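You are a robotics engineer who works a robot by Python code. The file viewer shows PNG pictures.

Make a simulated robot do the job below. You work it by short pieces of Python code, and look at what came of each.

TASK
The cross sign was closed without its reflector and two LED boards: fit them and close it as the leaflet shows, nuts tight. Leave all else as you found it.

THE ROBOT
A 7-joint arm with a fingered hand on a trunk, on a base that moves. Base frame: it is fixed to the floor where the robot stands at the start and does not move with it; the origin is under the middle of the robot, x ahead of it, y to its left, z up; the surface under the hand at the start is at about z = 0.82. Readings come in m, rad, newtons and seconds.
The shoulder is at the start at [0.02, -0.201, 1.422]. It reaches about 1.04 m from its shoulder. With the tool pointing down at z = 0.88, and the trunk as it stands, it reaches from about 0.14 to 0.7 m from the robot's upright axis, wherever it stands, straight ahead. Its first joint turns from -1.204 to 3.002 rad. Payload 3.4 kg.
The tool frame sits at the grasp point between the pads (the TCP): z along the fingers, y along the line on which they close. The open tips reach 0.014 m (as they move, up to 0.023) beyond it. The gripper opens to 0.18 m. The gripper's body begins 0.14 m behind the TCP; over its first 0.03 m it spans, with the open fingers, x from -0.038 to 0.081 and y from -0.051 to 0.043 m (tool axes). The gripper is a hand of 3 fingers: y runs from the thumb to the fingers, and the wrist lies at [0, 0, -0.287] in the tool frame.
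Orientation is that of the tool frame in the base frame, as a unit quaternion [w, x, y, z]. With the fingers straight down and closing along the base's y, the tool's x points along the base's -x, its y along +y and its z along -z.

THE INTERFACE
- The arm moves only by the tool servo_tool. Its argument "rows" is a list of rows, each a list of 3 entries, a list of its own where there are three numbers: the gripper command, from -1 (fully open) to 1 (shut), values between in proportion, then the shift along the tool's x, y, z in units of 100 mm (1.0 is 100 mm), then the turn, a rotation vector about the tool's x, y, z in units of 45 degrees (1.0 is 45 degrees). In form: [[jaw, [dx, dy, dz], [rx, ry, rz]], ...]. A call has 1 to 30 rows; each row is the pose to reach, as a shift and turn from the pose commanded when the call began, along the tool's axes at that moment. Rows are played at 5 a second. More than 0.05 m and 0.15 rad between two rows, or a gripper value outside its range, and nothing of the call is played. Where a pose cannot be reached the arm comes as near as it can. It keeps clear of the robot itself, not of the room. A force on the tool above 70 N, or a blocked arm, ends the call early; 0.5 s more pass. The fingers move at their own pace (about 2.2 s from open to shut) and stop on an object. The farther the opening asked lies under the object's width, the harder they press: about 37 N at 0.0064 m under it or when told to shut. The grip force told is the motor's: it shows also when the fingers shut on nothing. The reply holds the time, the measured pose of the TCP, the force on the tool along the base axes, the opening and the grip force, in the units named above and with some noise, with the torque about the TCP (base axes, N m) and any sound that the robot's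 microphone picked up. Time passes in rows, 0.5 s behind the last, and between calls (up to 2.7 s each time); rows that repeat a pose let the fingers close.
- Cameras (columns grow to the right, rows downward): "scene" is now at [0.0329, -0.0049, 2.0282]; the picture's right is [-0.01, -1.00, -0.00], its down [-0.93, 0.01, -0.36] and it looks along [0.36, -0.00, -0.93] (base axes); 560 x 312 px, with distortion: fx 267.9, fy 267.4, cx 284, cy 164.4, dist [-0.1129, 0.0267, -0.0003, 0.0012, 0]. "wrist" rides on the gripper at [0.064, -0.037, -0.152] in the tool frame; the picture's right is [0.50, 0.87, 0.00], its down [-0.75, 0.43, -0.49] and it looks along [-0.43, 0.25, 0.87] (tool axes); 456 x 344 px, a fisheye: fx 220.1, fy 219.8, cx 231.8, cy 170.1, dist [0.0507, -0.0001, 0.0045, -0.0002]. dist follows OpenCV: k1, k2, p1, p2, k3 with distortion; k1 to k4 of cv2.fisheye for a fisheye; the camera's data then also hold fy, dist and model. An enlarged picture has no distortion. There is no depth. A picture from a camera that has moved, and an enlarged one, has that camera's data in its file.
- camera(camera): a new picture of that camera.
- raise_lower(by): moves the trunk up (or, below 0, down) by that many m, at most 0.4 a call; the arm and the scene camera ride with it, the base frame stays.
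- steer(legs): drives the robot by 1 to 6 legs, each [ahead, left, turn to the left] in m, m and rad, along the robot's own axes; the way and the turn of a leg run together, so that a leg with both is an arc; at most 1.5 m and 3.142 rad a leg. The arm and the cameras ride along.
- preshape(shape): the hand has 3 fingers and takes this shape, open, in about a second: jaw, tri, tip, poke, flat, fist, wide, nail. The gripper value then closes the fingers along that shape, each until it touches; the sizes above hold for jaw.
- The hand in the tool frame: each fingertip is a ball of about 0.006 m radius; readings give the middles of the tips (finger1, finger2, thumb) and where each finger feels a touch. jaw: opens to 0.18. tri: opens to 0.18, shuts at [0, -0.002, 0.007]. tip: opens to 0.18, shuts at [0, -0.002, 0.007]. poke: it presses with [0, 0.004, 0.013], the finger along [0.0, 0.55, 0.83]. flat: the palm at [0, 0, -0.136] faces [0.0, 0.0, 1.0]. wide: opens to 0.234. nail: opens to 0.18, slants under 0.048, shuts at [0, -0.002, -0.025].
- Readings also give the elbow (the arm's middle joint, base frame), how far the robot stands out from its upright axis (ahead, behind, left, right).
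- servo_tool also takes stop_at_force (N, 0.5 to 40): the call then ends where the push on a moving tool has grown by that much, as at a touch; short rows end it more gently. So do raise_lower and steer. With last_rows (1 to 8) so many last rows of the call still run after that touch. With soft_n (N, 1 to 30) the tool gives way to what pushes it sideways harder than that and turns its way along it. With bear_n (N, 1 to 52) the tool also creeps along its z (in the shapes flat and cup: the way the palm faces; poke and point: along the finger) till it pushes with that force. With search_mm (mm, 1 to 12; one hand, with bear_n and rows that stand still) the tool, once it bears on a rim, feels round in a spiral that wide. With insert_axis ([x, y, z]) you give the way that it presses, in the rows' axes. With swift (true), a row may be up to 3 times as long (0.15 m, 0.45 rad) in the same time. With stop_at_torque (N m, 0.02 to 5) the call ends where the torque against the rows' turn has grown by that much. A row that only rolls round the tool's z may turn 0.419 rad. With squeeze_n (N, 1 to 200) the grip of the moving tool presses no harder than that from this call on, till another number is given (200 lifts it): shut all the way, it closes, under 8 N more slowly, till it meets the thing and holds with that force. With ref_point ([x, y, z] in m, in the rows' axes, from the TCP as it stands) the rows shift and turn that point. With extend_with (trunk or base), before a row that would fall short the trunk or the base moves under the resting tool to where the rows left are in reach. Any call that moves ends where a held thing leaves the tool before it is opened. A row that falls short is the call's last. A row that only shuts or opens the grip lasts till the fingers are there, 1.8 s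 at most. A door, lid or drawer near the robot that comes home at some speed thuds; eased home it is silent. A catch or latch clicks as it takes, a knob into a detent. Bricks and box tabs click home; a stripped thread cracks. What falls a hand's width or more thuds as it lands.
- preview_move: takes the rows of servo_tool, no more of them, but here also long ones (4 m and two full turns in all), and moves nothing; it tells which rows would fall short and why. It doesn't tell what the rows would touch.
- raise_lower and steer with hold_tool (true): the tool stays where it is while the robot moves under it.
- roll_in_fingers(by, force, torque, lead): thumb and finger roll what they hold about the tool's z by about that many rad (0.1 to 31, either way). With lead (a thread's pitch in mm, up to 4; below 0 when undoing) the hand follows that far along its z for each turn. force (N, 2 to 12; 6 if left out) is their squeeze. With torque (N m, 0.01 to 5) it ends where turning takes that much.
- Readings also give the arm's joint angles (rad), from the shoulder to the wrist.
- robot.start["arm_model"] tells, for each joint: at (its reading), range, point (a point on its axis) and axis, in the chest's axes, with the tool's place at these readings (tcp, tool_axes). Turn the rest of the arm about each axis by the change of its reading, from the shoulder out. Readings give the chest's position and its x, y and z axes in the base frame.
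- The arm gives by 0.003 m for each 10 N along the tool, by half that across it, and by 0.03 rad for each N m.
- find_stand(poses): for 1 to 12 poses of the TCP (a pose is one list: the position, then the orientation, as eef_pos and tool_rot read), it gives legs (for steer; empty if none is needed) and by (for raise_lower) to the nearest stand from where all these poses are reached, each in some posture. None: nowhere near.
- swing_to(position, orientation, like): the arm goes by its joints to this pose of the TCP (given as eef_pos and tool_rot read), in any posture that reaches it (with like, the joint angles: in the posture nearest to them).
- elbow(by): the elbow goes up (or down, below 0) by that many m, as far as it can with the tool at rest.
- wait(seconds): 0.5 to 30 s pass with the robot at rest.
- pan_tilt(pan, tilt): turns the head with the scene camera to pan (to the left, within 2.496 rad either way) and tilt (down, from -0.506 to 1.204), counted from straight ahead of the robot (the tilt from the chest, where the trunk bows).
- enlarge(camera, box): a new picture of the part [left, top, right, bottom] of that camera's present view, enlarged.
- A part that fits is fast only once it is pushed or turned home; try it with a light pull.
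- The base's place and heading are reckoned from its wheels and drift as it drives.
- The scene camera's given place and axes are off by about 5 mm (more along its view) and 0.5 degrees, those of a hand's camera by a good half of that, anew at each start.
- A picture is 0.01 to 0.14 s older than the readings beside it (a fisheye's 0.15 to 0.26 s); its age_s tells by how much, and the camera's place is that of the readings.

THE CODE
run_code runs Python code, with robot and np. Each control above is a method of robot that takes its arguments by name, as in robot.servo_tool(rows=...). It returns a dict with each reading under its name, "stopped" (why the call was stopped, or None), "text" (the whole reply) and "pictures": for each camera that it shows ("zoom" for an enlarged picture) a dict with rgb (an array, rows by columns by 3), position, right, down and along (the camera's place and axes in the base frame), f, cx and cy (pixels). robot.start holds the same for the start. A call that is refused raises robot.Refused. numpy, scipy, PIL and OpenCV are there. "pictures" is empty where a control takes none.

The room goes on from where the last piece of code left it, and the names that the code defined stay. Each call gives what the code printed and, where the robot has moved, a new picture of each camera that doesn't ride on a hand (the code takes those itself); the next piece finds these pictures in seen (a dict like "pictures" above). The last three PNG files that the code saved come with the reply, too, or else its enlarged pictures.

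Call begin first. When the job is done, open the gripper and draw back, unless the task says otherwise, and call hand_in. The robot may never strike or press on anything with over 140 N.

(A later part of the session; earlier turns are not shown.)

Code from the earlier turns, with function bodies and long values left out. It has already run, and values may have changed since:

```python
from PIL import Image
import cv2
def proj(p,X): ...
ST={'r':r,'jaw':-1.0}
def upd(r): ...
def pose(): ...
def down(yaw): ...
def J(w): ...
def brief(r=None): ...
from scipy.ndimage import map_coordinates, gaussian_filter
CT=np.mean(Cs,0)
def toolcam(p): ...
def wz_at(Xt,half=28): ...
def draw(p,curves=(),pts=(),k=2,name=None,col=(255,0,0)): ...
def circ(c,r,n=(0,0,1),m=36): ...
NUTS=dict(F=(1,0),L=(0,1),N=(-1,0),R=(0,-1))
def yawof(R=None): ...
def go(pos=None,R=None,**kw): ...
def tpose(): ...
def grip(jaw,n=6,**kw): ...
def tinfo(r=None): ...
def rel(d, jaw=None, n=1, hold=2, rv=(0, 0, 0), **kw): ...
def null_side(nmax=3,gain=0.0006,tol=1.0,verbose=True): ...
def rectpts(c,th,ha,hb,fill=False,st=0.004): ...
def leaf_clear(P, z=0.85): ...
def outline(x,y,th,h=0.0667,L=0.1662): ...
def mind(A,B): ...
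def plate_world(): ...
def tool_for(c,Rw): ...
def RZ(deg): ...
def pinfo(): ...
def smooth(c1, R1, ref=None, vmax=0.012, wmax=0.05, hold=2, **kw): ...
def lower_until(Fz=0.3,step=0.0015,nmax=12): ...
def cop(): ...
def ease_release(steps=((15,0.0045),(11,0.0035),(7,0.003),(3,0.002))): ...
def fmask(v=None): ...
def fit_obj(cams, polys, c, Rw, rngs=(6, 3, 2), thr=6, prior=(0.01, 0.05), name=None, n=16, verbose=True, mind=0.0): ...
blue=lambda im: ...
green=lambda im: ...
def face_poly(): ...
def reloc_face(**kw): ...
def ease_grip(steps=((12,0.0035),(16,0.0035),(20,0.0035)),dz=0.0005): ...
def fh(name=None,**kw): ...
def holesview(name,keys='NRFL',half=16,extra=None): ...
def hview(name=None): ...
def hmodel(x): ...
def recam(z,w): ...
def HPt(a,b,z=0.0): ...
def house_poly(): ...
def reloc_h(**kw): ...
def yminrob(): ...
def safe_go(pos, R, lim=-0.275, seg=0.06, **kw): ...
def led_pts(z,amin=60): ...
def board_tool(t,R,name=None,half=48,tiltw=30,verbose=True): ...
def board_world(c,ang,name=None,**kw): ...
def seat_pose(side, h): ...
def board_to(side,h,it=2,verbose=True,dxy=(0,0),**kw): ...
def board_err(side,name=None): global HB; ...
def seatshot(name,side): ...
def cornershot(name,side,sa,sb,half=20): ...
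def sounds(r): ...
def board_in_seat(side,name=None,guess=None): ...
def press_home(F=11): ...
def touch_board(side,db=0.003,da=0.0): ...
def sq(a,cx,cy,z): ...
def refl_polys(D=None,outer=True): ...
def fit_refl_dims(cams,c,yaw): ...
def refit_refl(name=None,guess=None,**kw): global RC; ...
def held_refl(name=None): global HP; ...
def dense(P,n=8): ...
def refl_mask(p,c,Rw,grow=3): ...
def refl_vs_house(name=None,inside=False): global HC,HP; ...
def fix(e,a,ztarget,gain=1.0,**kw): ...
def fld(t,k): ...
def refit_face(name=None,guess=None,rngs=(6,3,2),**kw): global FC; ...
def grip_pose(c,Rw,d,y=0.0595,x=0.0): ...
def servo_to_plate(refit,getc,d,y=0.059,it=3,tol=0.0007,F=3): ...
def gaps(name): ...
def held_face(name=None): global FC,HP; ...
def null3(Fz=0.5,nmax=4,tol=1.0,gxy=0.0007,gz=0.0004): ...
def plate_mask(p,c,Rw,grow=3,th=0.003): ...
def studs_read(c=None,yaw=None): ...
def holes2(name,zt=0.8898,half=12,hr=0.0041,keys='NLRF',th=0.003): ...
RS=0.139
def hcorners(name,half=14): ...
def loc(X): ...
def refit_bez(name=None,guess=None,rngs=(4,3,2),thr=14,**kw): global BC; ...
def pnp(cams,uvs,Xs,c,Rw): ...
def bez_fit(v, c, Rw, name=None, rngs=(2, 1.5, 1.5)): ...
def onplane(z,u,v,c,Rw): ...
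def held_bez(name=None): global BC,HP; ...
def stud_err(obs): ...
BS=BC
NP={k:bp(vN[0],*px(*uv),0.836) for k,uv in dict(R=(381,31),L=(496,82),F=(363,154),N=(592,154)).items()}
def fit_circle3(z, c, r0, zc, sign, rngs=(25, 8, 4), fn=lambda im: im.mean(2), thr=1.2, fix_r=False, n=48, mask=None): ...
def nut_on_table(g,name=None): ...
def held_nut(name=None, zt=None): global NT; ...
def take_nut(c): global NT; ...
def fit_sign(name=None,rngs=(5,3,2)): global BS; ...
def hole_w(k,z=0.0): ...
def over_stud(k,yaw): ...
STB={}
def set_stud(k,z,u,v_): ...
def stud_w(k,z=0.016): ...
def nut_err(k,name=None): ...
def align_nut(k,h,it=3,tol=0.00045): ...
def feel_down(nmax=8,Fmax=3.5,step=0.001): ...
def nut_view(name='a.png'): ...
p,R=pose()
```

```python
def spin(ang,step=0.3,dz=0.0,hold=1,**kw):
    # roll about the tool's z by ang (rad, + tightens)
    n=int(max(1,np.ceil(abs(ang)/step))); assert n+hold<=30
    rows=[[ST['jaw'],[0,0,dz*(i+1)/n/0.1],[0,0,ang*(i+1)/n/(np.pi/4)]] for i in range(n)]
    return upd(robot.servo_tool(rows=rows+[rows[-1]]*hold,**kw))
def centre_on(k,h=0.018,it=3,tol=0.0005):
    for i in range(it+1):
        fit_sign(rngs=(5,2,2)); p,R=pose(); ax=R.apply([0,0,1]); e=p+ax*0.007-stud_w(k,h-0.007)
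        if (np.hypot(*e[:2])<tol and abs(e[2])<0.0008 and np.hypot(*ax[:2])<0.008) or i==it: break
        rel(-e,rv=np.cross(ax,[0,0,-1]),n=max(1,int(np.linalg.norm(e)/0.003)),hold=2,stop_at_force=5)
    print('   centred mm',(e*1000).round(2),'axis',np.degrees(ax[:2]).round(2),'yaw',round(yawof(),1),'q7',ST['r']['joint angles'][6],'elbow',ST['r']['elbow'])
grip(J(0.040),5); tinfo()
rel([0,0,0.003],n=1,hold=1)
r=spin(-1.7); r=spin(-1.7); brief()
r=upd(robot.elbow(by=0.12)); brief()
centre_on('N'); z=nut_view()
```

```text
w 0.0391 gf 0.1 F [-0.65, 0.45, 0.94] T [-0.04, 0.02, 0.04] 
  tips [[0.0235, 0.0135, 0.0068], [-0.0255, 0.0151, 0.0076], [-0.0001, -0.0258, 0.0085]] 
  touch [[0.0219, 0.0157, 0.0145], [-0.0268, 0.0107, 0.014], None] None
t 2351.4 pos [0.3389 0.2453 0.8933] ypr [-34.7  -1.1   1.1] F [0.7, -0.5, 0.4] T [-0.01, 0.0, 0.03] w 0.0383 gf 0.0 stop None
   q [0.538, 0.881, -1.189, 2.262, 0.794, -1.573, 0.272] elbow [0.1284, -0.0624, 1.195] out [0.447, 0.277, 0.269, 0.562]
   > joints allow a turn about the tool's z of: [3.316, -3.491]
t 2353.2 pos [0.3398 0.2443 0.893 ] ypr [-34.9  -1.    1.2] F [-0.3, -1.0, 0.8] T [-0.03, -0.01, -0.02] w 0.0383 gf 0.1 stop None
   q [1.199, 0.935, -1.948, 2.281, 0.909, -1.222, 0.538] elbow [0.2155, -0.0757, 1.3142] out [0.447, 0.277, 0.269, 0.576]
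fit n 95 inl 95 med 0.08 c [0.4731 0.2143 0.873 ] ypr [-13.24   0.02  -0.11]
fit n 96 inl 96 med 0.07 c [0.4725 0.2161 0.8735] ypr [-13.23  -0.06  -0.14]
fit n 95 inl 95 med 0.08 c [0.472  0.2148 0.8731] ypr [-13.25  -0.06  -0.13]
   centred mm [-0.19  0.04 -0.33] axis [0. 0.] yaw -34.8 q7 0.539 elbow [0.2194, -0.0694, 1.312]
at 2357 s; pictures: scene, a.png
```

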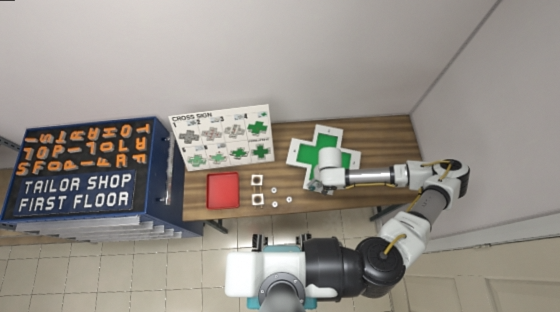

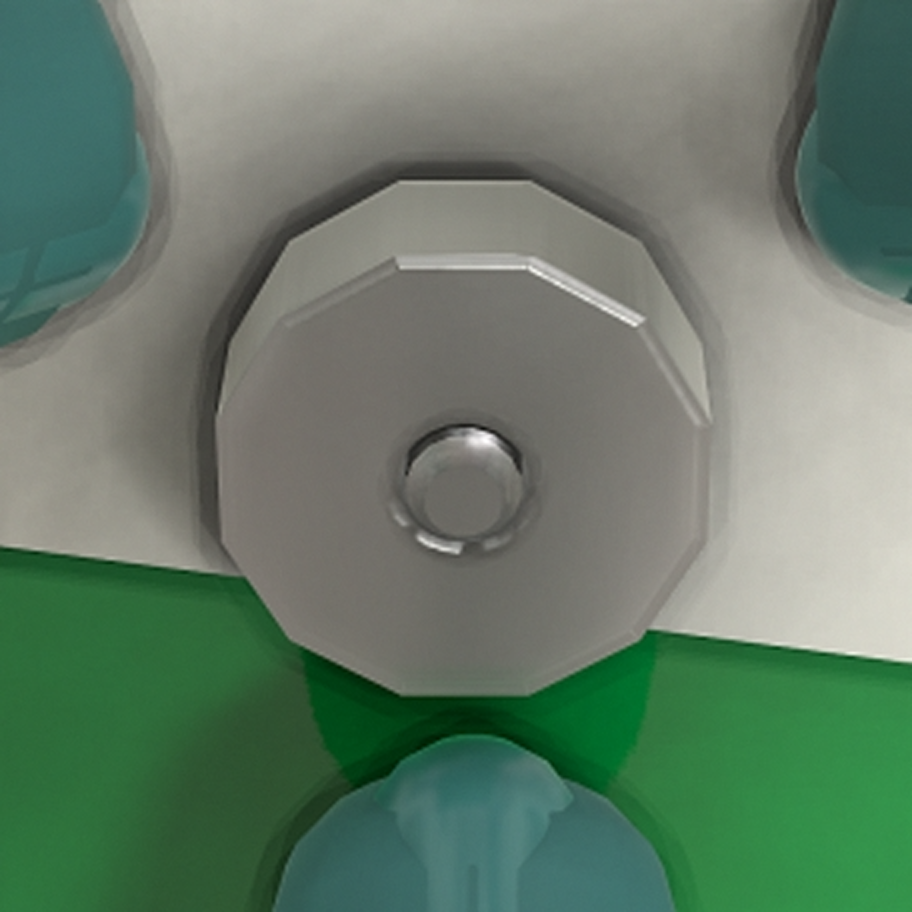

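```python
def tz(n=3): return np.mean([ST['r']['ft_torque'][2]]+[upd(robot.wait(seconds=0.5))['ft_torque'][2] for i in range(n-1)])
r=grip(1.0,6,squeeze_n=15); tinfo(); print(tz())
for i in range(8):
    r=spin(0.25,step=0.085,hold=2,stop_at_torque=0.2); T=tz(2); print(round(yawof(),1),'Tz',round(T,3),r['mean force'] if 'mean force' in r else r['force'],r['width'],r['joint angles'][6],sounds(r))
    if r['stopped'] or abs(T)>0.2: break
z=nut_view()
```

```text
w 0.0198 gf 15.4 F [-0.93, -0.76, 0.02] T [-0.02, -0.02, 0.05] 
  tips [[0.013, 0.0071, 0.0073], [-0.0154, 0.0093, 0.0076], [-0.0002, -0.0141, 0.0064]] 
  touch [[0.0105, 0.0069, 0.0071], [-0.0121, 0.0074, 0.0072], [0.0001, -0.0118, 0.0071]] None
0.05333333333333334
-48.9 Tz 0.015 [-2.79, -0.38, -0.38] 0.02 0.768 []
-63.2 Tz 0.04 [-2.5, 1.76, -0.13] 0.0201 1.002 []
-77.7 Tz 0.035 [-2.64, 1.33, -0.48] 0.0201 1.244 []
-92.1 Tz 0.075 [-0.93, 2.48, 0.19] 0.0199 1.485 []
-106.4 Tz 0.07 [-0.55, 2.71, -0.32] 0.0196 1.721 []
-120.8 Tz 0.065 [-0.03, 3.06, -0.16] 0.0208 1.958 []
-135.0 Tz 0.085 [0.6, 2.52, 0.23] 0.0206 2.19 []
-149.3 Tz 0.065 [1.84, -0.38, 0.17] 0.0192 2.433 []
at 2374 s; pictures: scene, a.png
```

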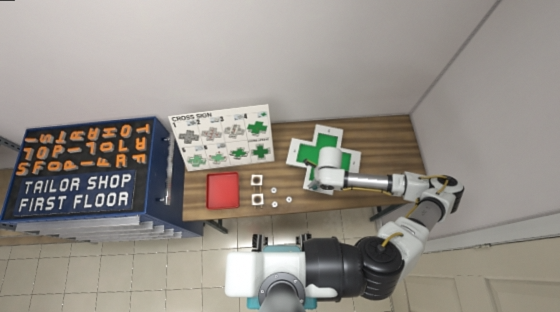

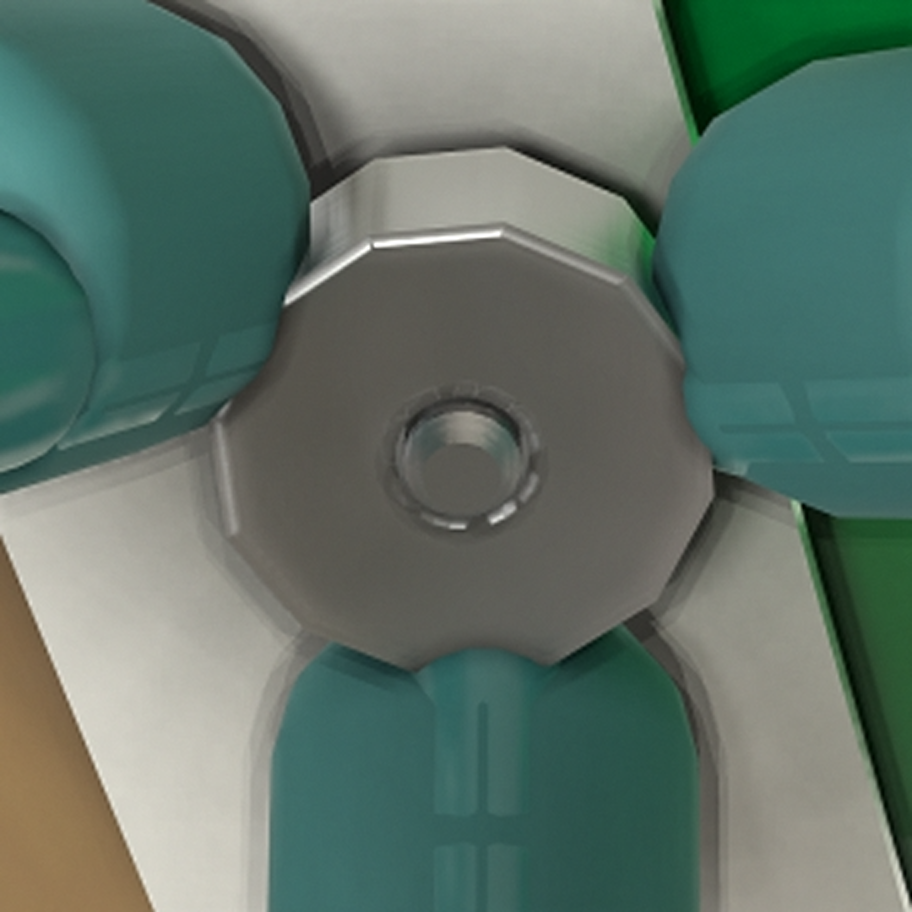

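```python
def regrip(k,back,sq=15,h=0.018):
    grip(J(0.038),4); spin(-back,step=0.2); centre_on(k,h)
    r=grip(1.0,6,squeeze_n=sq); null_side(tol=1.0,gain=0.0004,verbose=False); print('   w',ST['r']['width'],'F',ST['r']['mean force'])
def turn_steps(n,d=0.25,Tmax=0.2,sat=0.2):
    for i in range(n):
        r=spin(d,step=0.085,hold=2,stop_at_torque=sat); T=tz(2); print(round(yawof(),1),'Tz',round(T,3),ST['r']['mean force'],r['width'],r['joint angles'][6],sounds(r))
        if r['stopped'] or abs(T)>Tmax: return True
        if np.hypot(*ST['r']['mean force'][:2])>2: null_side(nmax=1,tol=1.0,gain=0.0003,verbose=False)
    return False
regrip('N',2.6); z=nut_view('b.png')
turn_steps(10); z=nut_view()
```

```text
fit n 92 inl 90 med 0.06 c [0.4725 0.2144 0.872 ] ypr [-13.28  -0.04  -0.12]
fit n 93 inl 91 med 0.04 c [0.4731 0.2146 0.8736] ypr [-13.27  -0.05  -0.12]
fit n 92 inl 90 med 0.05 c [0.4719 0.2143 0.8726] ypr [-13.14  -0.09  -0.1 ]
   centred mm [-0.37 -0.27 -0.19] axis [0.   0.34] yaw -0.2 q7 -0.042 elbow [0.2267, -0.0688, 1.3266]
   w 0.0202 F [-0.63, -0.74, 0.1]
-14.4 Tz 0.15 [-1.5, 0.66, -0.19] 0.0206 0.187 []
-28.7 Tz 0.17 [-2.94, 1.24, 0.22] 0.0208 0.428 []
-42.8 Tz 0.18 [-0.54, 0.83, 0.11] 0.021 0.663 []
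-57.4 Tz 0.225 [-0.46, 3.08, 0.15] 0.0204 0.902 []
at 2397 s; pictures: scene, b.png, a.png
```

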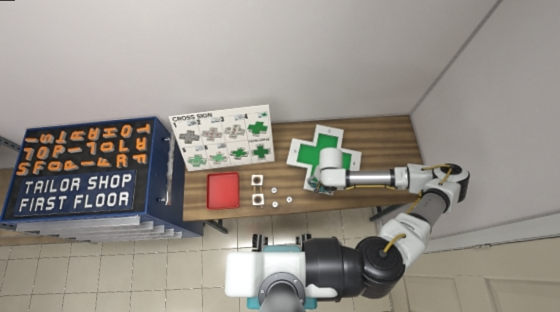

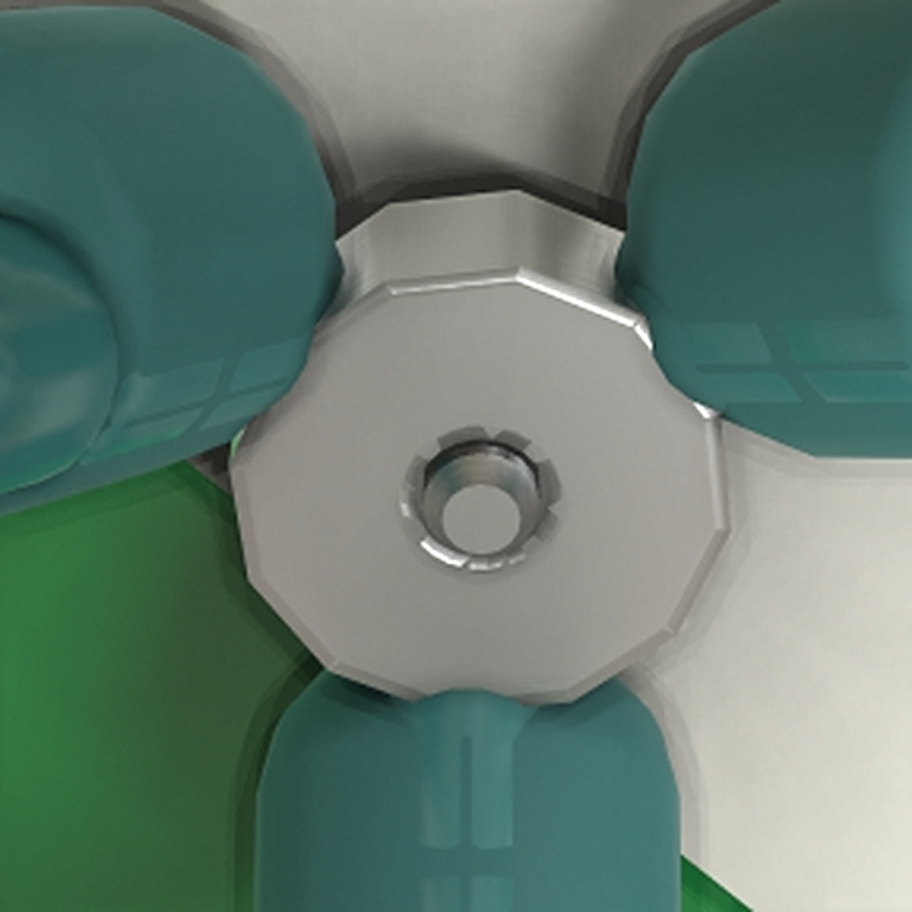

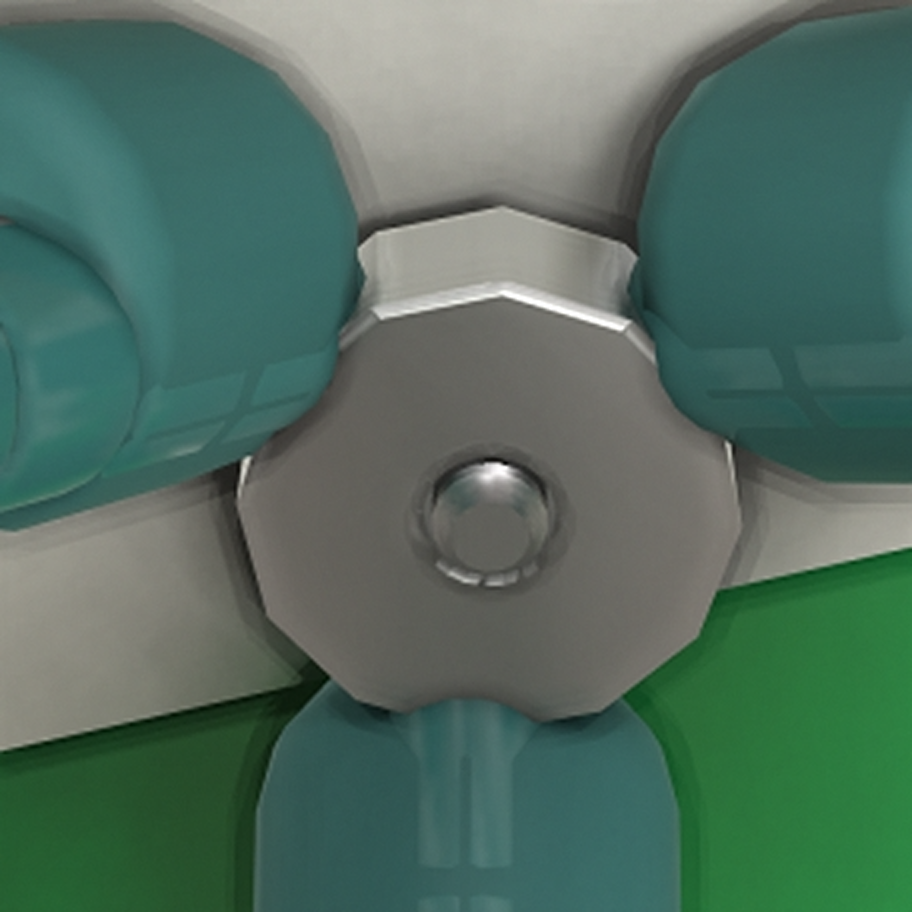

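```python
def facet(name=None):
    # angle of the nut's corners about the vertical (world, deg, modulo 30)
    p,R=pose(); zt=0.0033; z=toolcam(wz_at(np.array([0,0,zt]),26)); img=z['rgb'].astype(float)
    c,r,n=fit_circle3(z,[0,0,zt],0.0123,zt,0,rngs=(45,16,8),fix_r=True)
    a=np.radians(np.concatenate([np.arange(-24,24.1,1.5)+g for g in(-30,90,210)])); N=np.c_[np.cos(a),np.sin(a),0*a]; T_=np.c_[-np.sin(a),np.cos(a),0*a]
    best=None
    gi=gaussian_filter(img,(0.8,0.8,0)); G=np.sqrt(sum(np.hypot(*np.gradient(gi[...,i]))**2 for i in range(3))); G=np.minimum(G,12)
    def score(x):
        rr=x[2]/np.cos((a-x[3])%(np.pi/6)-np.pi/12); uv=proj(z,np.r_[x[:2],zt]+N*rr[:,None]); return map_coordinates(G,[uv[:,1],uv[:,0]],order=1).mean()
    from scipy.optimize import minimize
    for ph in np.radians(np.arange(0,30,5)):
        for r0 in(0.0119,0.0122):
            s=minimize(lambda y:-score(np.r_[y[:3]*1e-3,y[3]*0.2]),np.r_[c[:2]*1e3,r0*1e3,ph/0.2],method='Nelder-Mead',options=dict(initial_simplex=np.r_[c[:2]*1e3,r0*1e3,ph/0.2]+np.vstack([np.zeros(4),np.eye(4)*0.2]),xatol=0.01,fatol=0.01))
            if best is None or s.fun<best.fun: best=s
    x=np.r_[best.x[:3]*1e-3,best.x[3]*0.2]; V=np.r_[x[:2],zt]+x[2]/np.cos(np.pi/12)*np.array([[np.cos(t),np.sin(t),0] for t in x[3]+np.arange(13)*np.pi/6])
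    im=draw(z,[V],k=1,name=name); d=R.apply([np.cos(x[3]),np.sin(x[3]),0])
    return np.degrees(np.arctan2(d[1],d[0]))%30,np.degrees(x[3])%30,im
ims=[]
f=facet(); print('start',round(yawof(),1),np.round(f[:2],1)); ims.append(f[2])
for i in range(3):
    r=spin(0.12,step=0.06,hold=2,stop_at_torque=0.15); T=tz(3); f=facet(); ims.append(f[2])
    print(round(yawof(),1),'Tz',round(T,3),ST['r']['mean force'],'nut angle world/tool',np.round(f[:2],1),sounds(r))
    if T>0.33: break
Image.fromarray(np.hstack([cv2.resize(i,(340,340),interpolation=cv2.INTER_AREA) for i in ims])).save('a.png')
```

```text
start -57.4 [29.4  3.3]
-64.2 Tz 0.207 [0.05, 3.5, 0.02] nut angle world/tool [23.4  2.5] []
-70.8 Tz 0.207 [0.07, 3.14, -0.41] nut angle world/tool [16.6  2.6] []
-78.1 Tz 0.207 [-0.02, 5.17, -0.25] nut angle world/tool [10.3  1.6] []
at 2407 s; pictures: scene, a.png
```

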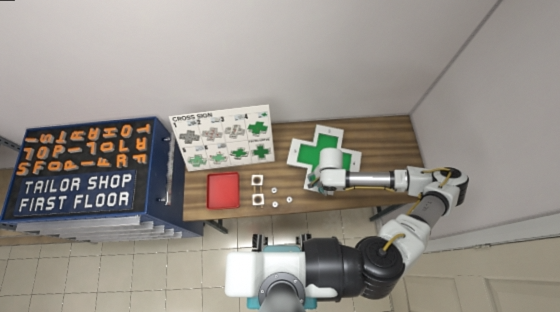

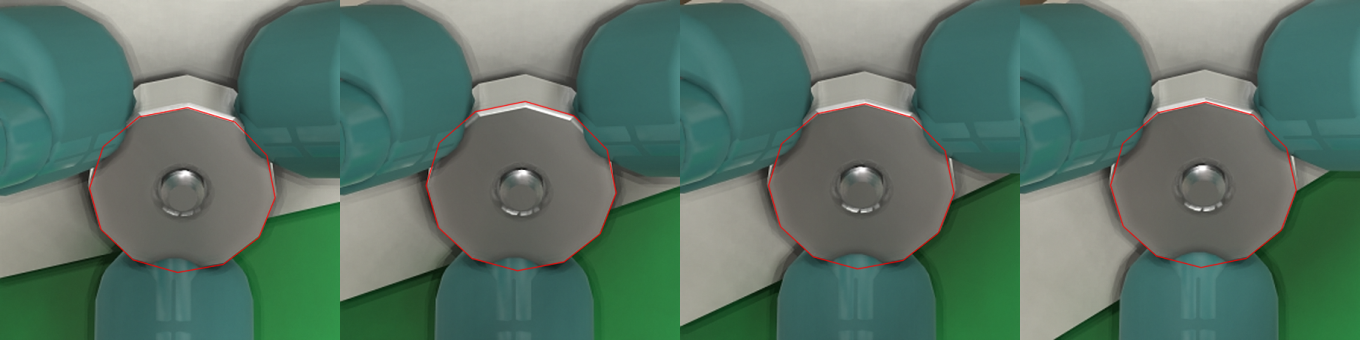

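```python
null_side(tol=1.0,gain=0.0003,verbose=False); fit_sign()
def turn_track(n,d=0.2,Tmax=0.33,sat=0.15):
    for i in range(n):
        if ST['r']['joint angles'][6]+d>2.7: print('wrist limit'); return False
        r=spin(d,step=0.07,hold=2,stop_at_torque=sat)
        if np.hypot(*r.get('mean force',r['force'])[:2])>2: null_side(nmax=1,tol=1.0,gain=0.0003,verbose=False)
        T=tz(3); f=facet('a.png')
        print(round(yawof(),1),'Tz',round(T,3),ST['r']['mean force'],'nut angle world/tool',np.round(f[:2],1),sounds(r))
        if T>Tmax or r['stopped'] or any('heard' in s for s in sounds(r)): return True
    return False
turn_track(6); fit_sign();
```

```text
fit n 103 inl 103 med 0.07 c [0.4714 0.2148 0.8728] ypr [-13.26   0.01  -0.  ]
-89.2 Tz 0.187 [0.59, -1.71, 0.08] nut angle world/tool [ 2.5 28.3] []
-101.4 Tz -0.003 [5.28, -1.44, 0.19] nut angle world/tool [28.6 20.1] []
-112.3 Tz 0.107 [2.99, -1.64, 0.4] nut angle world/tool [24.9 12.8] []
-123.8 Tz 0.053 [-3.45, 5.92, 0.34] nut angle world/tool [14.2 12. ] []
-135.3 Tz 0.063 [-0.16, 7.13, 0.86] nut angle world/tool [8.9 5.8] []
-146.8 Tz 0.05 [1.7, 7.82, -0.05] nut angle world/tool [22.  11.2] []
fit n 92 inl 92 med 0.05 c [0.473  0.2131 0.8714] ypr [-12.89  -0.    -0.11]
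at 2446 s; pictures: scene, a.png
```

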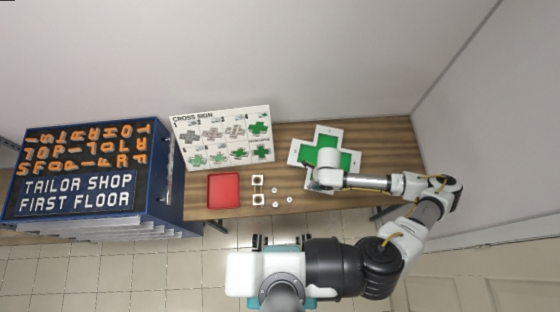

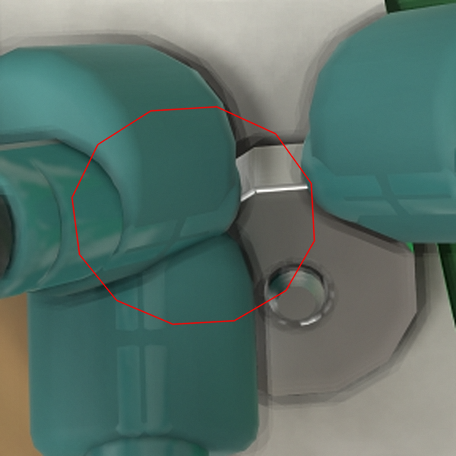

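```python
tinfo(); r=grip(J(0.052),6); tinfo(); print(sounds(r))
rel([0,0,0.004],n=2,hold=1)
spin(-1.9,step=0.15); centre_on('N',0.019,it=4); z=nut_view('a.png'); print(facet('b.png')[:2])
```

```text
w 0.0158 gf 15.0 F [1.29, 8.06, -1.21] T [0.06, -0.01, 0.07] 
  tips [[0.0115, 0.008, 0.0061], [-0.0054, -0.0085, 0.0009], [-0.0005, -0.0063, 0.0043]] 
  touch [[0.0082, 0.0081, 0.0061], [-0.0062, -0.0043, 0.0044], [-0.002, -0.0046, 0.0048]] None
w 0.0538 gf 0.1 F [0.5, 1.38, 0.88] T [-0.01, -0.02, 0.06] 
  tips [[0.0276, 0.0165, 0.0077], [-0.0284, 0.0155, 0.007], [0.0002, -0.033, 0.0071]] 
  touch None None
[]
fit n 108 inl 107 med 0.07 c [0.472  0.2132 0.8734] ypr [-12.9   -0.11  -0.06]
fit n 106 inl 105 med 0.08 c [0.4719 0.2128 0.8732] ypr [-12.86  -0.11   0.04]
   centred mm [-0.02 -0.1   0.24] axis [ 0.07 -0.15] yaw -38.1 q7 0.592 elbow [0.219, -0.0722, 1.3142]
(np.float64(24.432182952722826), np.float64(27.501753530654444))
at 2459 s; pictures: scene, a.png, b.png
```

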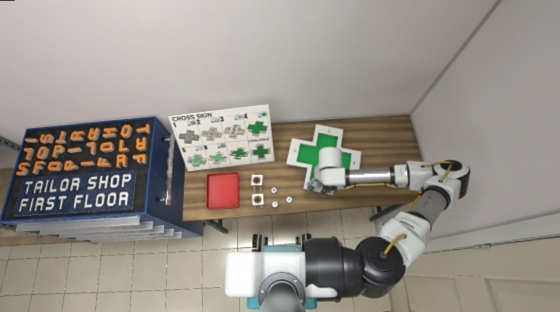

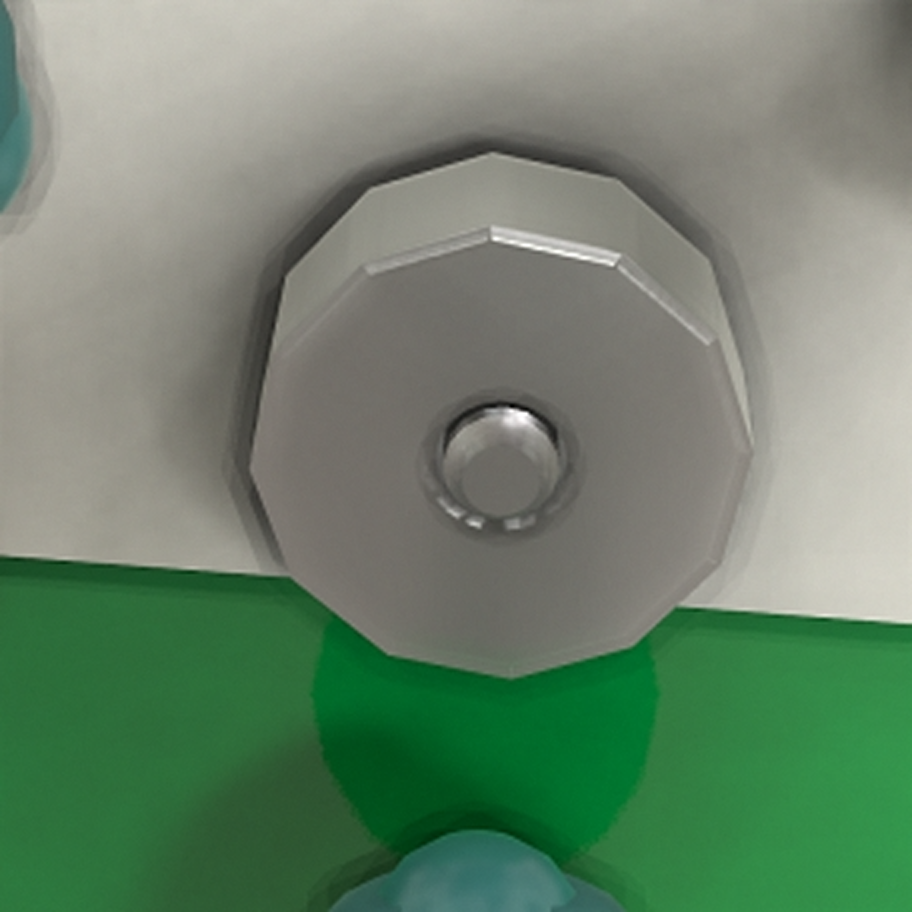

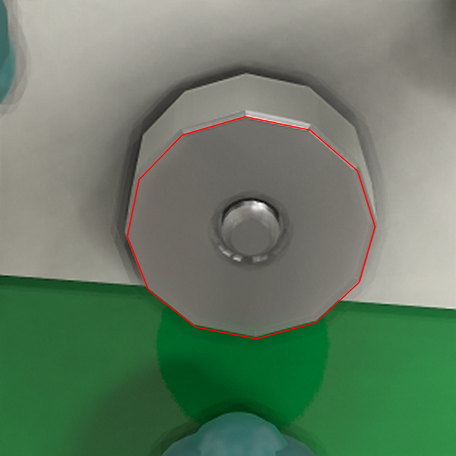

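```python
def nut_centre(zt=None,name=None):
    # centre of the seated nut's top in the tool frame, from its outline
    p,R=pose(); zt=(p[2]-BS[0][2]-0.0147) if zt is None else zt
    z=toolcam(wz_at(np.array([0,0,zt]),28)); c,r,n=fit_circle3(z,[0,0,zt],0.0123,zt,0,rngs=(40,16,6),fix_r=True)
    if name: draw(z,[circ(c,r)],name=name,k=1)
    return c,n
def centre_nut(k,h=0.018,it=3,tol=0.0005):
    fit_sign(rngs=(5,2,2)); c,n=nut_centre(); p,R=pose(); X=BS[1].inv().apply(p+R.apply(c)-BS[0]); print('   nut in bezel frame',(X*1000).round(2),n)
    if n>25 and np.linalg.norm(X[:2]-RS*np.array(NUTS[k]))<0.003: STB[k][:2]=X[:2]
    centre_on(k,h,it,tol); print('   nut in tool',nut_centre(name='b.png'))
grip(J(0.038),4); centre_nut('N')
r=grip(1.0,6,squeeze_n=15); tinfo(); f=facet(); print('start',round(yawof(),1),np.round(f[:2],1),tz())
for i in range(6):
    r=spin(0.08,step=0.04,hold=2); T=tz(3); f=facet('a.png')
    print(round(yawof(),1),'Tz',round(T,3),ST['r']['mean force'],'nut angle world/tool',np.round(f[:2],1),ST['r']['fingertips'],sounds(r))
    if T>0.3 or np.hypot(*ST['r']['mean force'][:2])>5: break
```

```text
fit n 102 inl 101 med 0.08 c [0.4718 0.2127 0.8734] ypr [-12.86  -0.11   0.06]
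   nut in bezel frame [-137.88    1.82   14.92] 22
fit n 102 inl 101 med 0.07 c [0.4719 0.2127 0.8732] ypr [-12.87  -0.06   0.01]
fit n 102 inl 100 med 0.07 c [0.4723 0.2135 0.8736] ypr [-12.87  -0.1   -0.01]
   centred mm [-0.22 -0.03  0.21] axis [ 0.07 -0.15] yaw -38.1 q7 0.59 elbow [0.2174, -0.0707, 1.3086]
   nut in tool (array([0.0005, 0.0023, 0.0033]), np.int64(22))
w 0.0209 gf 15.2 F [-0.87, 0.0, -0.14] T [-0.01, 0.0, -0.03] 
  tips [[0.0138, 0.0076, 0.007], [-0.0135, 0.0077, 0.0071], [-0.0006, -0.0147, 0.0063]] 
  touch [[0.0107, 0.0074, 0.0074], [-0.0109, 0.0066, 0.0071], [-0.0012, -0.0114, 0.0051]] None
start -38.1 [24.8 27.1] -0.02666666666666667
-42.7 Tz 0.043 [-3.07, -0.11, -0.17] nut angle world/tool [25.1 22.2] [[0.0137, 0.0084, 0.0068], [-0.0137, 0.0091, 0.0079], [-0.0006, -0.0147, 0.0063]] []
-46.8 Tz 0.167 [-3.03, 0.79, 0.03] nut angle world/tool [21.8 21.4] [[0.0137, 0.0084, 0.0068], [-0.0143, 0.0079, 0.007], [-0.0006, -0.0143, 0.0076]] []
-51.3 Tz 0.16 [-3.03, 0.12, -0.26] nut angle world/tool [16.8 22. ] [[0.0139, 0.0072, 0.0061], [-0.0143, 0.0079, 0.007], [-0.0006, -0.0143, 0.0076]] []
-55.9 Tz 0.207 [-2.56, 0.45, 0.38] nut angle world/tool [17.3 16.8] [[0.0136, 0.0082, 0.0073], [-0.0138, 0.0092, 0.0066], [-0.0006, -0.0143, 0.0076]] []
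-60.5 Tz 0.24 [-2.32, 0.17, -0.08] nut angle world/tool [17.1 12.3] [[0.0147, 0.0072, 0.0071], [-0.0141, 0.0086, 0.0064], [-0.0005, -0.0149, 0.0068]] []
-65.1 Tz 0.347 [-0.91, 2.73, -0.24] nut angle world/tool [16.5  8.4] [[0.0143, 0.0052, 0.0072], [-0.0141, 0.0086, 0.0064], [0.0006, -0.0143, 0.0067]] []
at 2494 s; pictures: scene, b.png, a.png
```

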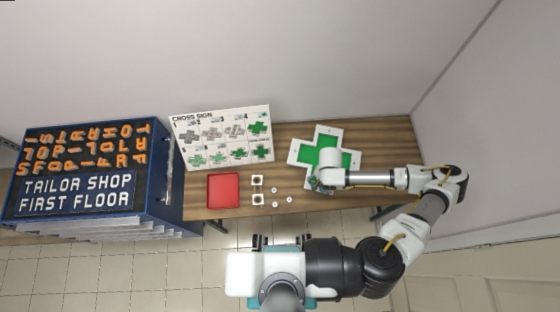

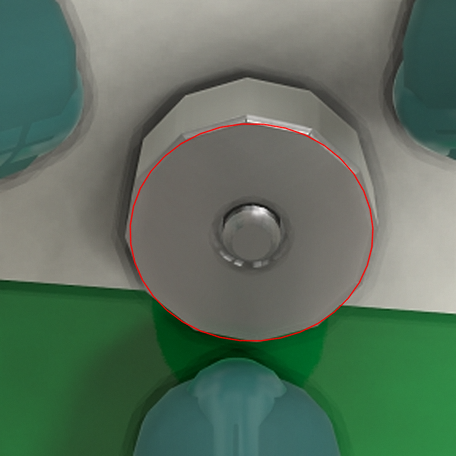

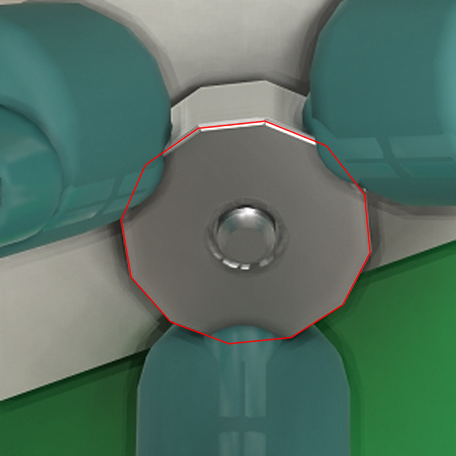

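```python
r=spin(-0.1,step=0.05,hold=2); print(tz(2))
grip(J(0.040),5); f=facet(); print('N final angle',np.round(f[:2],1)); ANG={'N':f[0]}
rel([0,0,0.02],n=4,hold=0); rel([0,0,0.03],n=2,hold=0)
def fetch(k):
    g=NP[k]; p,R=pose()
    safe_go([g[0],g[1],0.935],down(-90),jaw=J(0.042)); go([g[0],g[1],0.862],down(-90),quiet=True)
    c,c2=nut_on_table(g); take_nut(c2)
fetch('F')
zs=over_stud('F',-60)
```

```text
0.255
N final angle [17.1 13.7]
at [0.2864, 0.3831, 0.9343] elbow [0.2731, 0.0254, 1.2514] ymin -0.05 xmax 0.358 q [1.072, 0.606, -1.768, 2.356, 0.939, -1.546, 1.796]
nut outer [0.2856 0.3816 0.8362] 0.0123 37 hole [0.2856 0.3817 0.8362] 0.0033 45
nut outer [0.2853 0.3808 0.8362] 0.0124 37 hole [0.2853 0.3809 0.8362] 0.0033 46
nut outer [0.285  0.3817 0.8362] 0.0123 36 hole [0.285  0.3818 0.8362] 0.0033 47
in tool [-0.0008  0.0003  0.002 ] [0.03, -0.13, 0.02] None
w 0.0215 gf 7.7 F [0.03, 0.06, 0.06] T [0.02, 0.02, 0.04] 
  tips [[0.0129, 0.008, 0.0062], [-0.0168, 0.0096, 0.0067], [0.0002, -0.0143, 0.0071]] 
  touch [[0.0088, 0.0064, 0.0063], [-0.0123, 0.0076, 0.0073], [-0.0002, -0.0102, 0.0064]] None
held nut outer [-0.0004  0.0017  0.0019] 0.01225 27 hole [-0.0003  0.0017  0.0019] 0.00324 48 w 0.0216 F [-0.27, -0.44, -0.12]
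held nut outer [-0.0006  0.0023  0.0019] 0.01203 17 hole [-0.0002  0.0021  0.0019] 0.00324 47 w 0.0212 F [-0.08, -0.01, -0.35]
w 0.0212 gf 8.4 F [-0.08, -0.01, -0.35] T [0.02, 0.0, 0.01] 
  tips [[0.0133, 0.0071, 0.0068], [-0.0146, 0.0103, 0.0069], [0.0002, -0.0143, 0.0071]] 
  touch [[0.0086, 0.0067, 0.0074], [-0.0121, 0.0082, 0.0066], [-0.0009, -0.0093, 0.0077]] None
at [0.6064, 0.1816, 0.9537] elbow [0.2984, 0.0035, 1.338] ymin -0.073 xmax 0.671 q [1.325, 0.66, -1.655, 1.456, 1.393, -1.318, 0.298]
fit n 113 inl 113 med 0.05 c [0.475  0.2131 0.8725] ypr [-13.02  -0.07  -0.17]
t 2534.5 pos [0.6066 0.1817 0.9538] ypr [-60.   -0.   -0.2] F [0.2, 0.1, 0.0] T [-0.04, 0.02, -0.01] w 0.0205 gf 7.3 stop None
   q [1.326, 0.66, -1.655, 1.456, 1.393, -1.318, 0.298] elbow [0.2984, 0.0035, 1.338] out [0.706, 0.276, 0.269, 0.493]
   > mean force: [-0.07, 0.25, -0.37]
   > touch: [[0.0095, 0.0072, 0.0071], [-0.0116, 0.0096, 0.0074], [-0.0008, -0.0098, 0.0062]]
at 2534 s; pictures: scene, a.png, b.png
```

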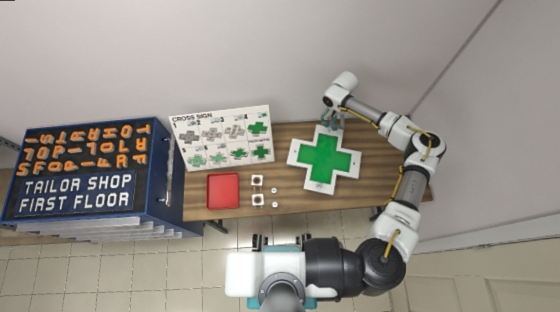

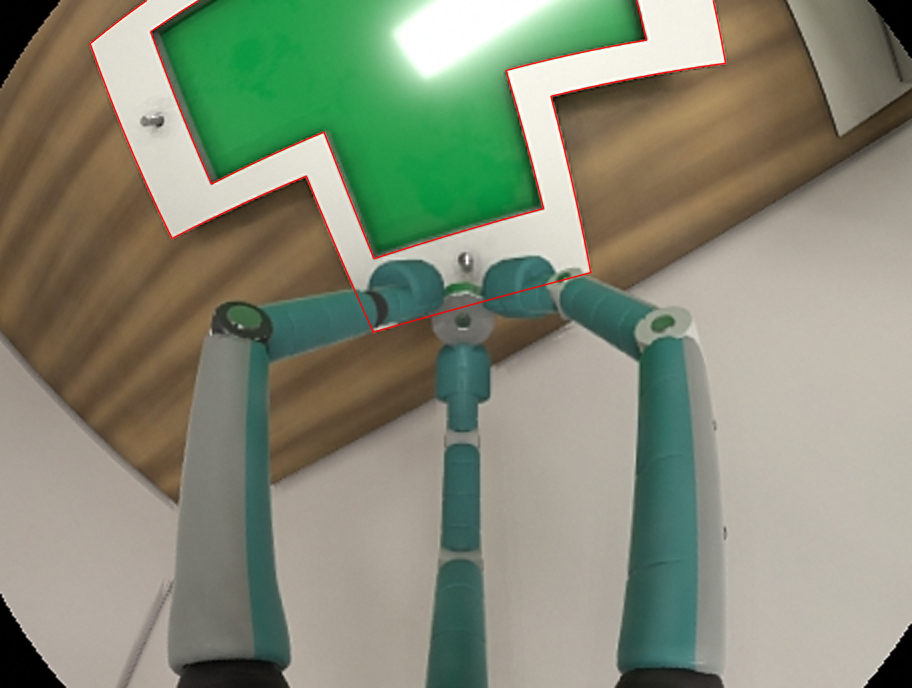

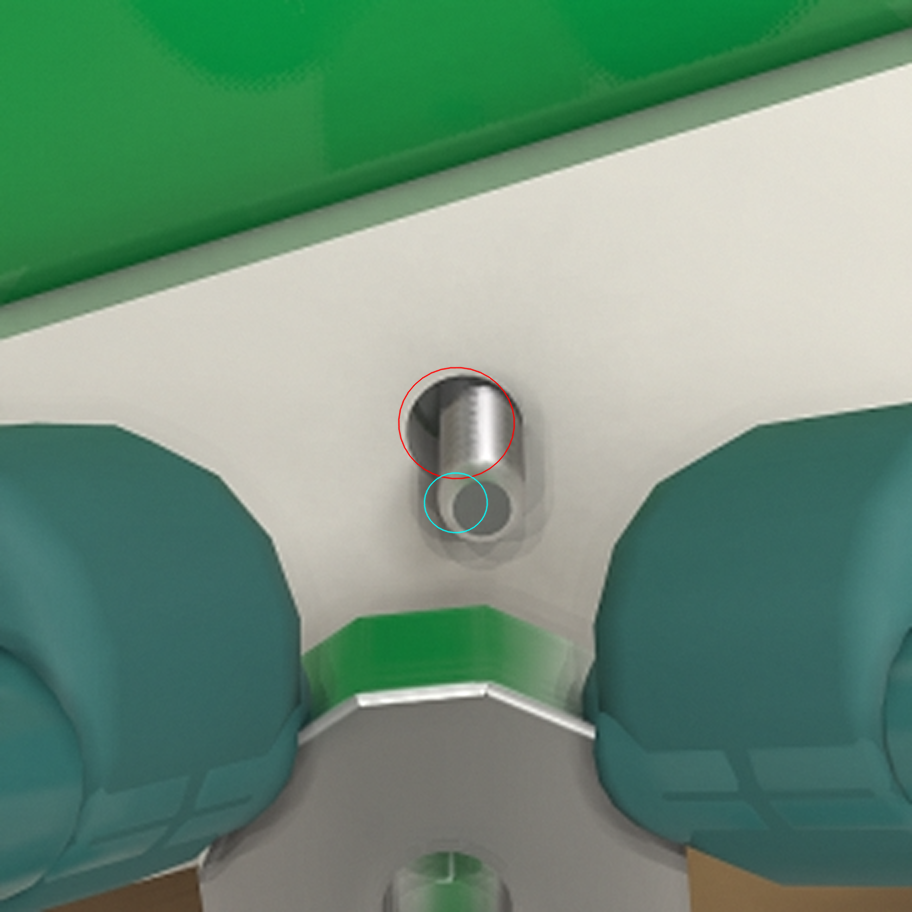

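```python
set_stud('F',zs,481,509); held_nut()
e=align_nut('F',0.012,it=1); held_nut(); e=align_nut('F',0.003,it=4)
feel_down(20,Fmax=2.5); e,ax=nut_err('F'); held_nut('a.png'); brief()
```

```text
F stud in bezel frame [140.027    1.4793  15.7529]
held nut outer [-0.0005  0.0023  0.0019] 0.01209 21 hole [-0.0001  0.0022  0.0019] 0.00325 40 w 0.0205 F [-0.42, -0.52, -0.74]
fit n 112 inl 112 med 0.05 c [0.4749 0.213  0.8725] ypr [-13.02  -0.08  -0.19]
   nut bottom - stud tip mm [-3.06 -0.42 48.46] axis [ 0.04 -0.16] F [0.02, 0.11, -0.24]
fit n 111 inl 111 med 0.06 c [0.4766 0.2133 0.873 ] ypr [-13.03  -0.01  -0.13]
   nut bottom - stud tip mm [-0.32 -0.42 12.2 ] axis [ 0.04 -0.16] F [0.15, -0.08, -0.62]
held nut outer [-0.0004  0.0022  0.0019] 0.01216 20 hole [-0.0001  0.0021  0.0019] 0.0033 30 w 0.0195 F [0.14, -0.05, -0.34]
fit n 111 inl 111 med 0.07 c [0.4767 0.2132 0.873 ] ypr [-13.03   0.01  -0.12]
   nut bottom - stud tip mm [-0.45 -0.52 12.31] axis [ 0.04 -0.16] F [0.0, -0.1, -0.43]
fit n 111 inl 110 med 0.08 c [0.4748 0.213  0.8723] ypr [-13.03   0.01  -0.12]
   nut bottom - stud tip mm [0.2  1.13 2.83] axis [-0.03  0.41] F [-0.08, 0.13, -0.03]
fit n 111 inl 111 med 0.08 c [0.474  0.2136 0.8719] ypr [-13.04   0.03  -0.06]
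   nut bottom - stud tip mm [ 0.33 -0.15  3.33] axis [-0.1   0.06] F [0.22, 0.11, -0.26]
[0.6101, 0.182, 0.908] [-0.16, -0.31, 0.12] [-0.03, -0.04, -0.01] 0.0196 []
[0.6107, 0.1827, 0.9076] [0.1, 0.04, 2.51] [0.01, -0.01, 0.03] 0.0206 []
fit n 111 inl 110 med 0.07 c [0.4758 0.214  0.873 ] ypr [-12.93   0.07  -0.05]
   nut bottom - stud tip mm [-0.1  -0.52  2.14] axis [-0.1   0.06] F [-0.02, -0.07, 2.35]
held nut outer [-0.0009  0.0027  0.0019] 0.01203 21 hole [-0.0006  0.0026  0.0019] 0.00329 31 w 0.0206 F [0.2, -0.17, 2.75]
t 2546.5 pos [0.6107 0.1827 0.9076] ypr [-60.    0.1   0.1] F [-1.0, -1.0, 2.5] T [0.03, 0.03, 0.0] w 0.0206 gf 8.3 stop None
   q [1.255, 0.611, -1.66, 1.354, 1.363, -1.257, 0.258] elbow [0.3007, 0.0183, 1.3142] out [0.71, 0.276, 0.269, 0.477]
   > mean force: [0.2, -0.17, 2.75]
   > touch: [[0.009, 0.0076, 0.0068], [-0.0115, 0.0087, 0.0073], [-0.0009, -0.0097, 0.0065]]
at 2548 s; pictures: scene, a.png
```

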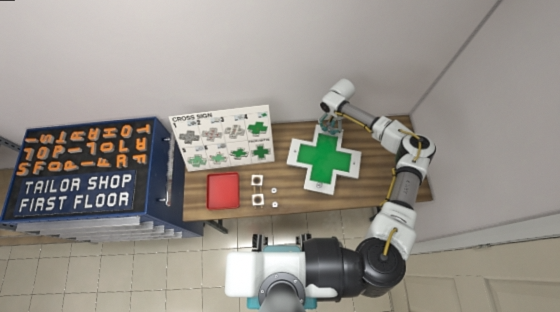

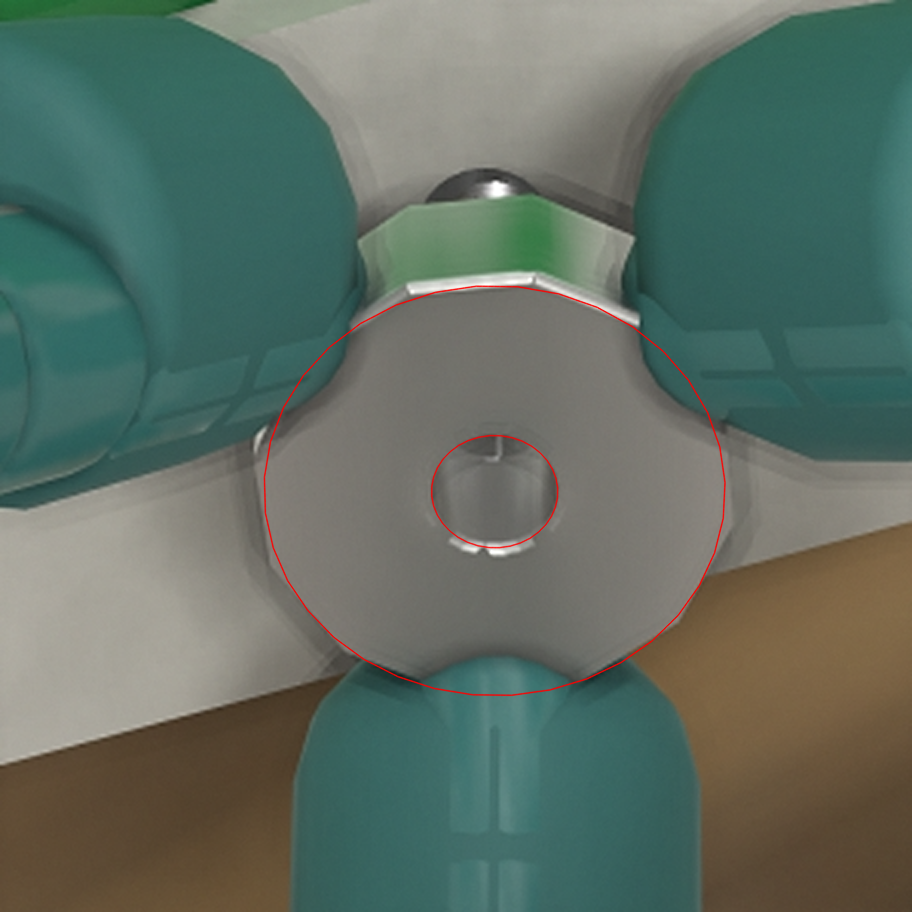

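```python
def camdir():
    p,R=pose(); d=R.apply(CT)*[1,1,0]; return d/np.linalg.norm(d)
rel([0,0,0.0015],n=1,hold=2); rel(camdir()*0.0011,n=1,hold=3); held_nut(); nut_err('F')
feel_down(6,Fmax=2.5); e,ax=nut_err('F'); held_nut('a.png')
```

```text
held nut outer [-0.0007  0.0024  0.0019] 0.01205 20 hole [-0.0003  0.0023  0.0019] 0.00327 34 w 0.0205 F [-0.04, 0.1, -0.72]
fit n 112 inl 112 med 0.08 c [0.4761 0.2132 0.8722] ypr [-12.84   0.02  -0.07]
   nut bottom - stud tip mm [-0.48 -1.    3.08] axis [-0.1   0.06] F [-0.02, 0.23, -0.07]
[0.6093, 0.1831, 0.9066] [-0.49, -0.14, 0.1] [0.02, 0.02, -0.01] 0.0205 []
[0.6094, 0.1831, 0.9063] [-0.75, 0.0, 0.72] [0.0, -0.03, 0.04] 0.0205 []
[0.6093, 0.1837, 0.9067] [-0.62, 0.41, 0.09] [0.0, 0.05, -0.01] 0.0205 []
[0.6095, 0.1833, 0.904] [-0.19, 0.57, -0.45] [0.02, -0.01, 0.0] 0.0196 []
[0.6084, 0.1836, 0.9034] [-0.31, 0.32, -0.12] [0.01, -0.01, 0.04] 0.021 []
[0.6083, 0.1836, 0.9032] [0.19, 0.19, -0.24] [0.01, -0.01, 0.01] 0.021 []
fit n 109 inl 107 med 0.08 c [0.4751 0.2149 0.8731] ypr [-12.63  -0.03  -0.09]
   nut bottom - stud tip mm [-1.6  -1.25 -2.61] axis [-0.1   0.06] F [-0.06, 0.53, -0.44]
held nut outer [-0.0007  0.0014  0.0019] 0.01214 20 hole [-0.0004  0.0012  0.0019] 0.00326 45 w 0.02 F [-0.46, 0.38, -0.57]
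at 2562 s; pictures: scene, a.png
```

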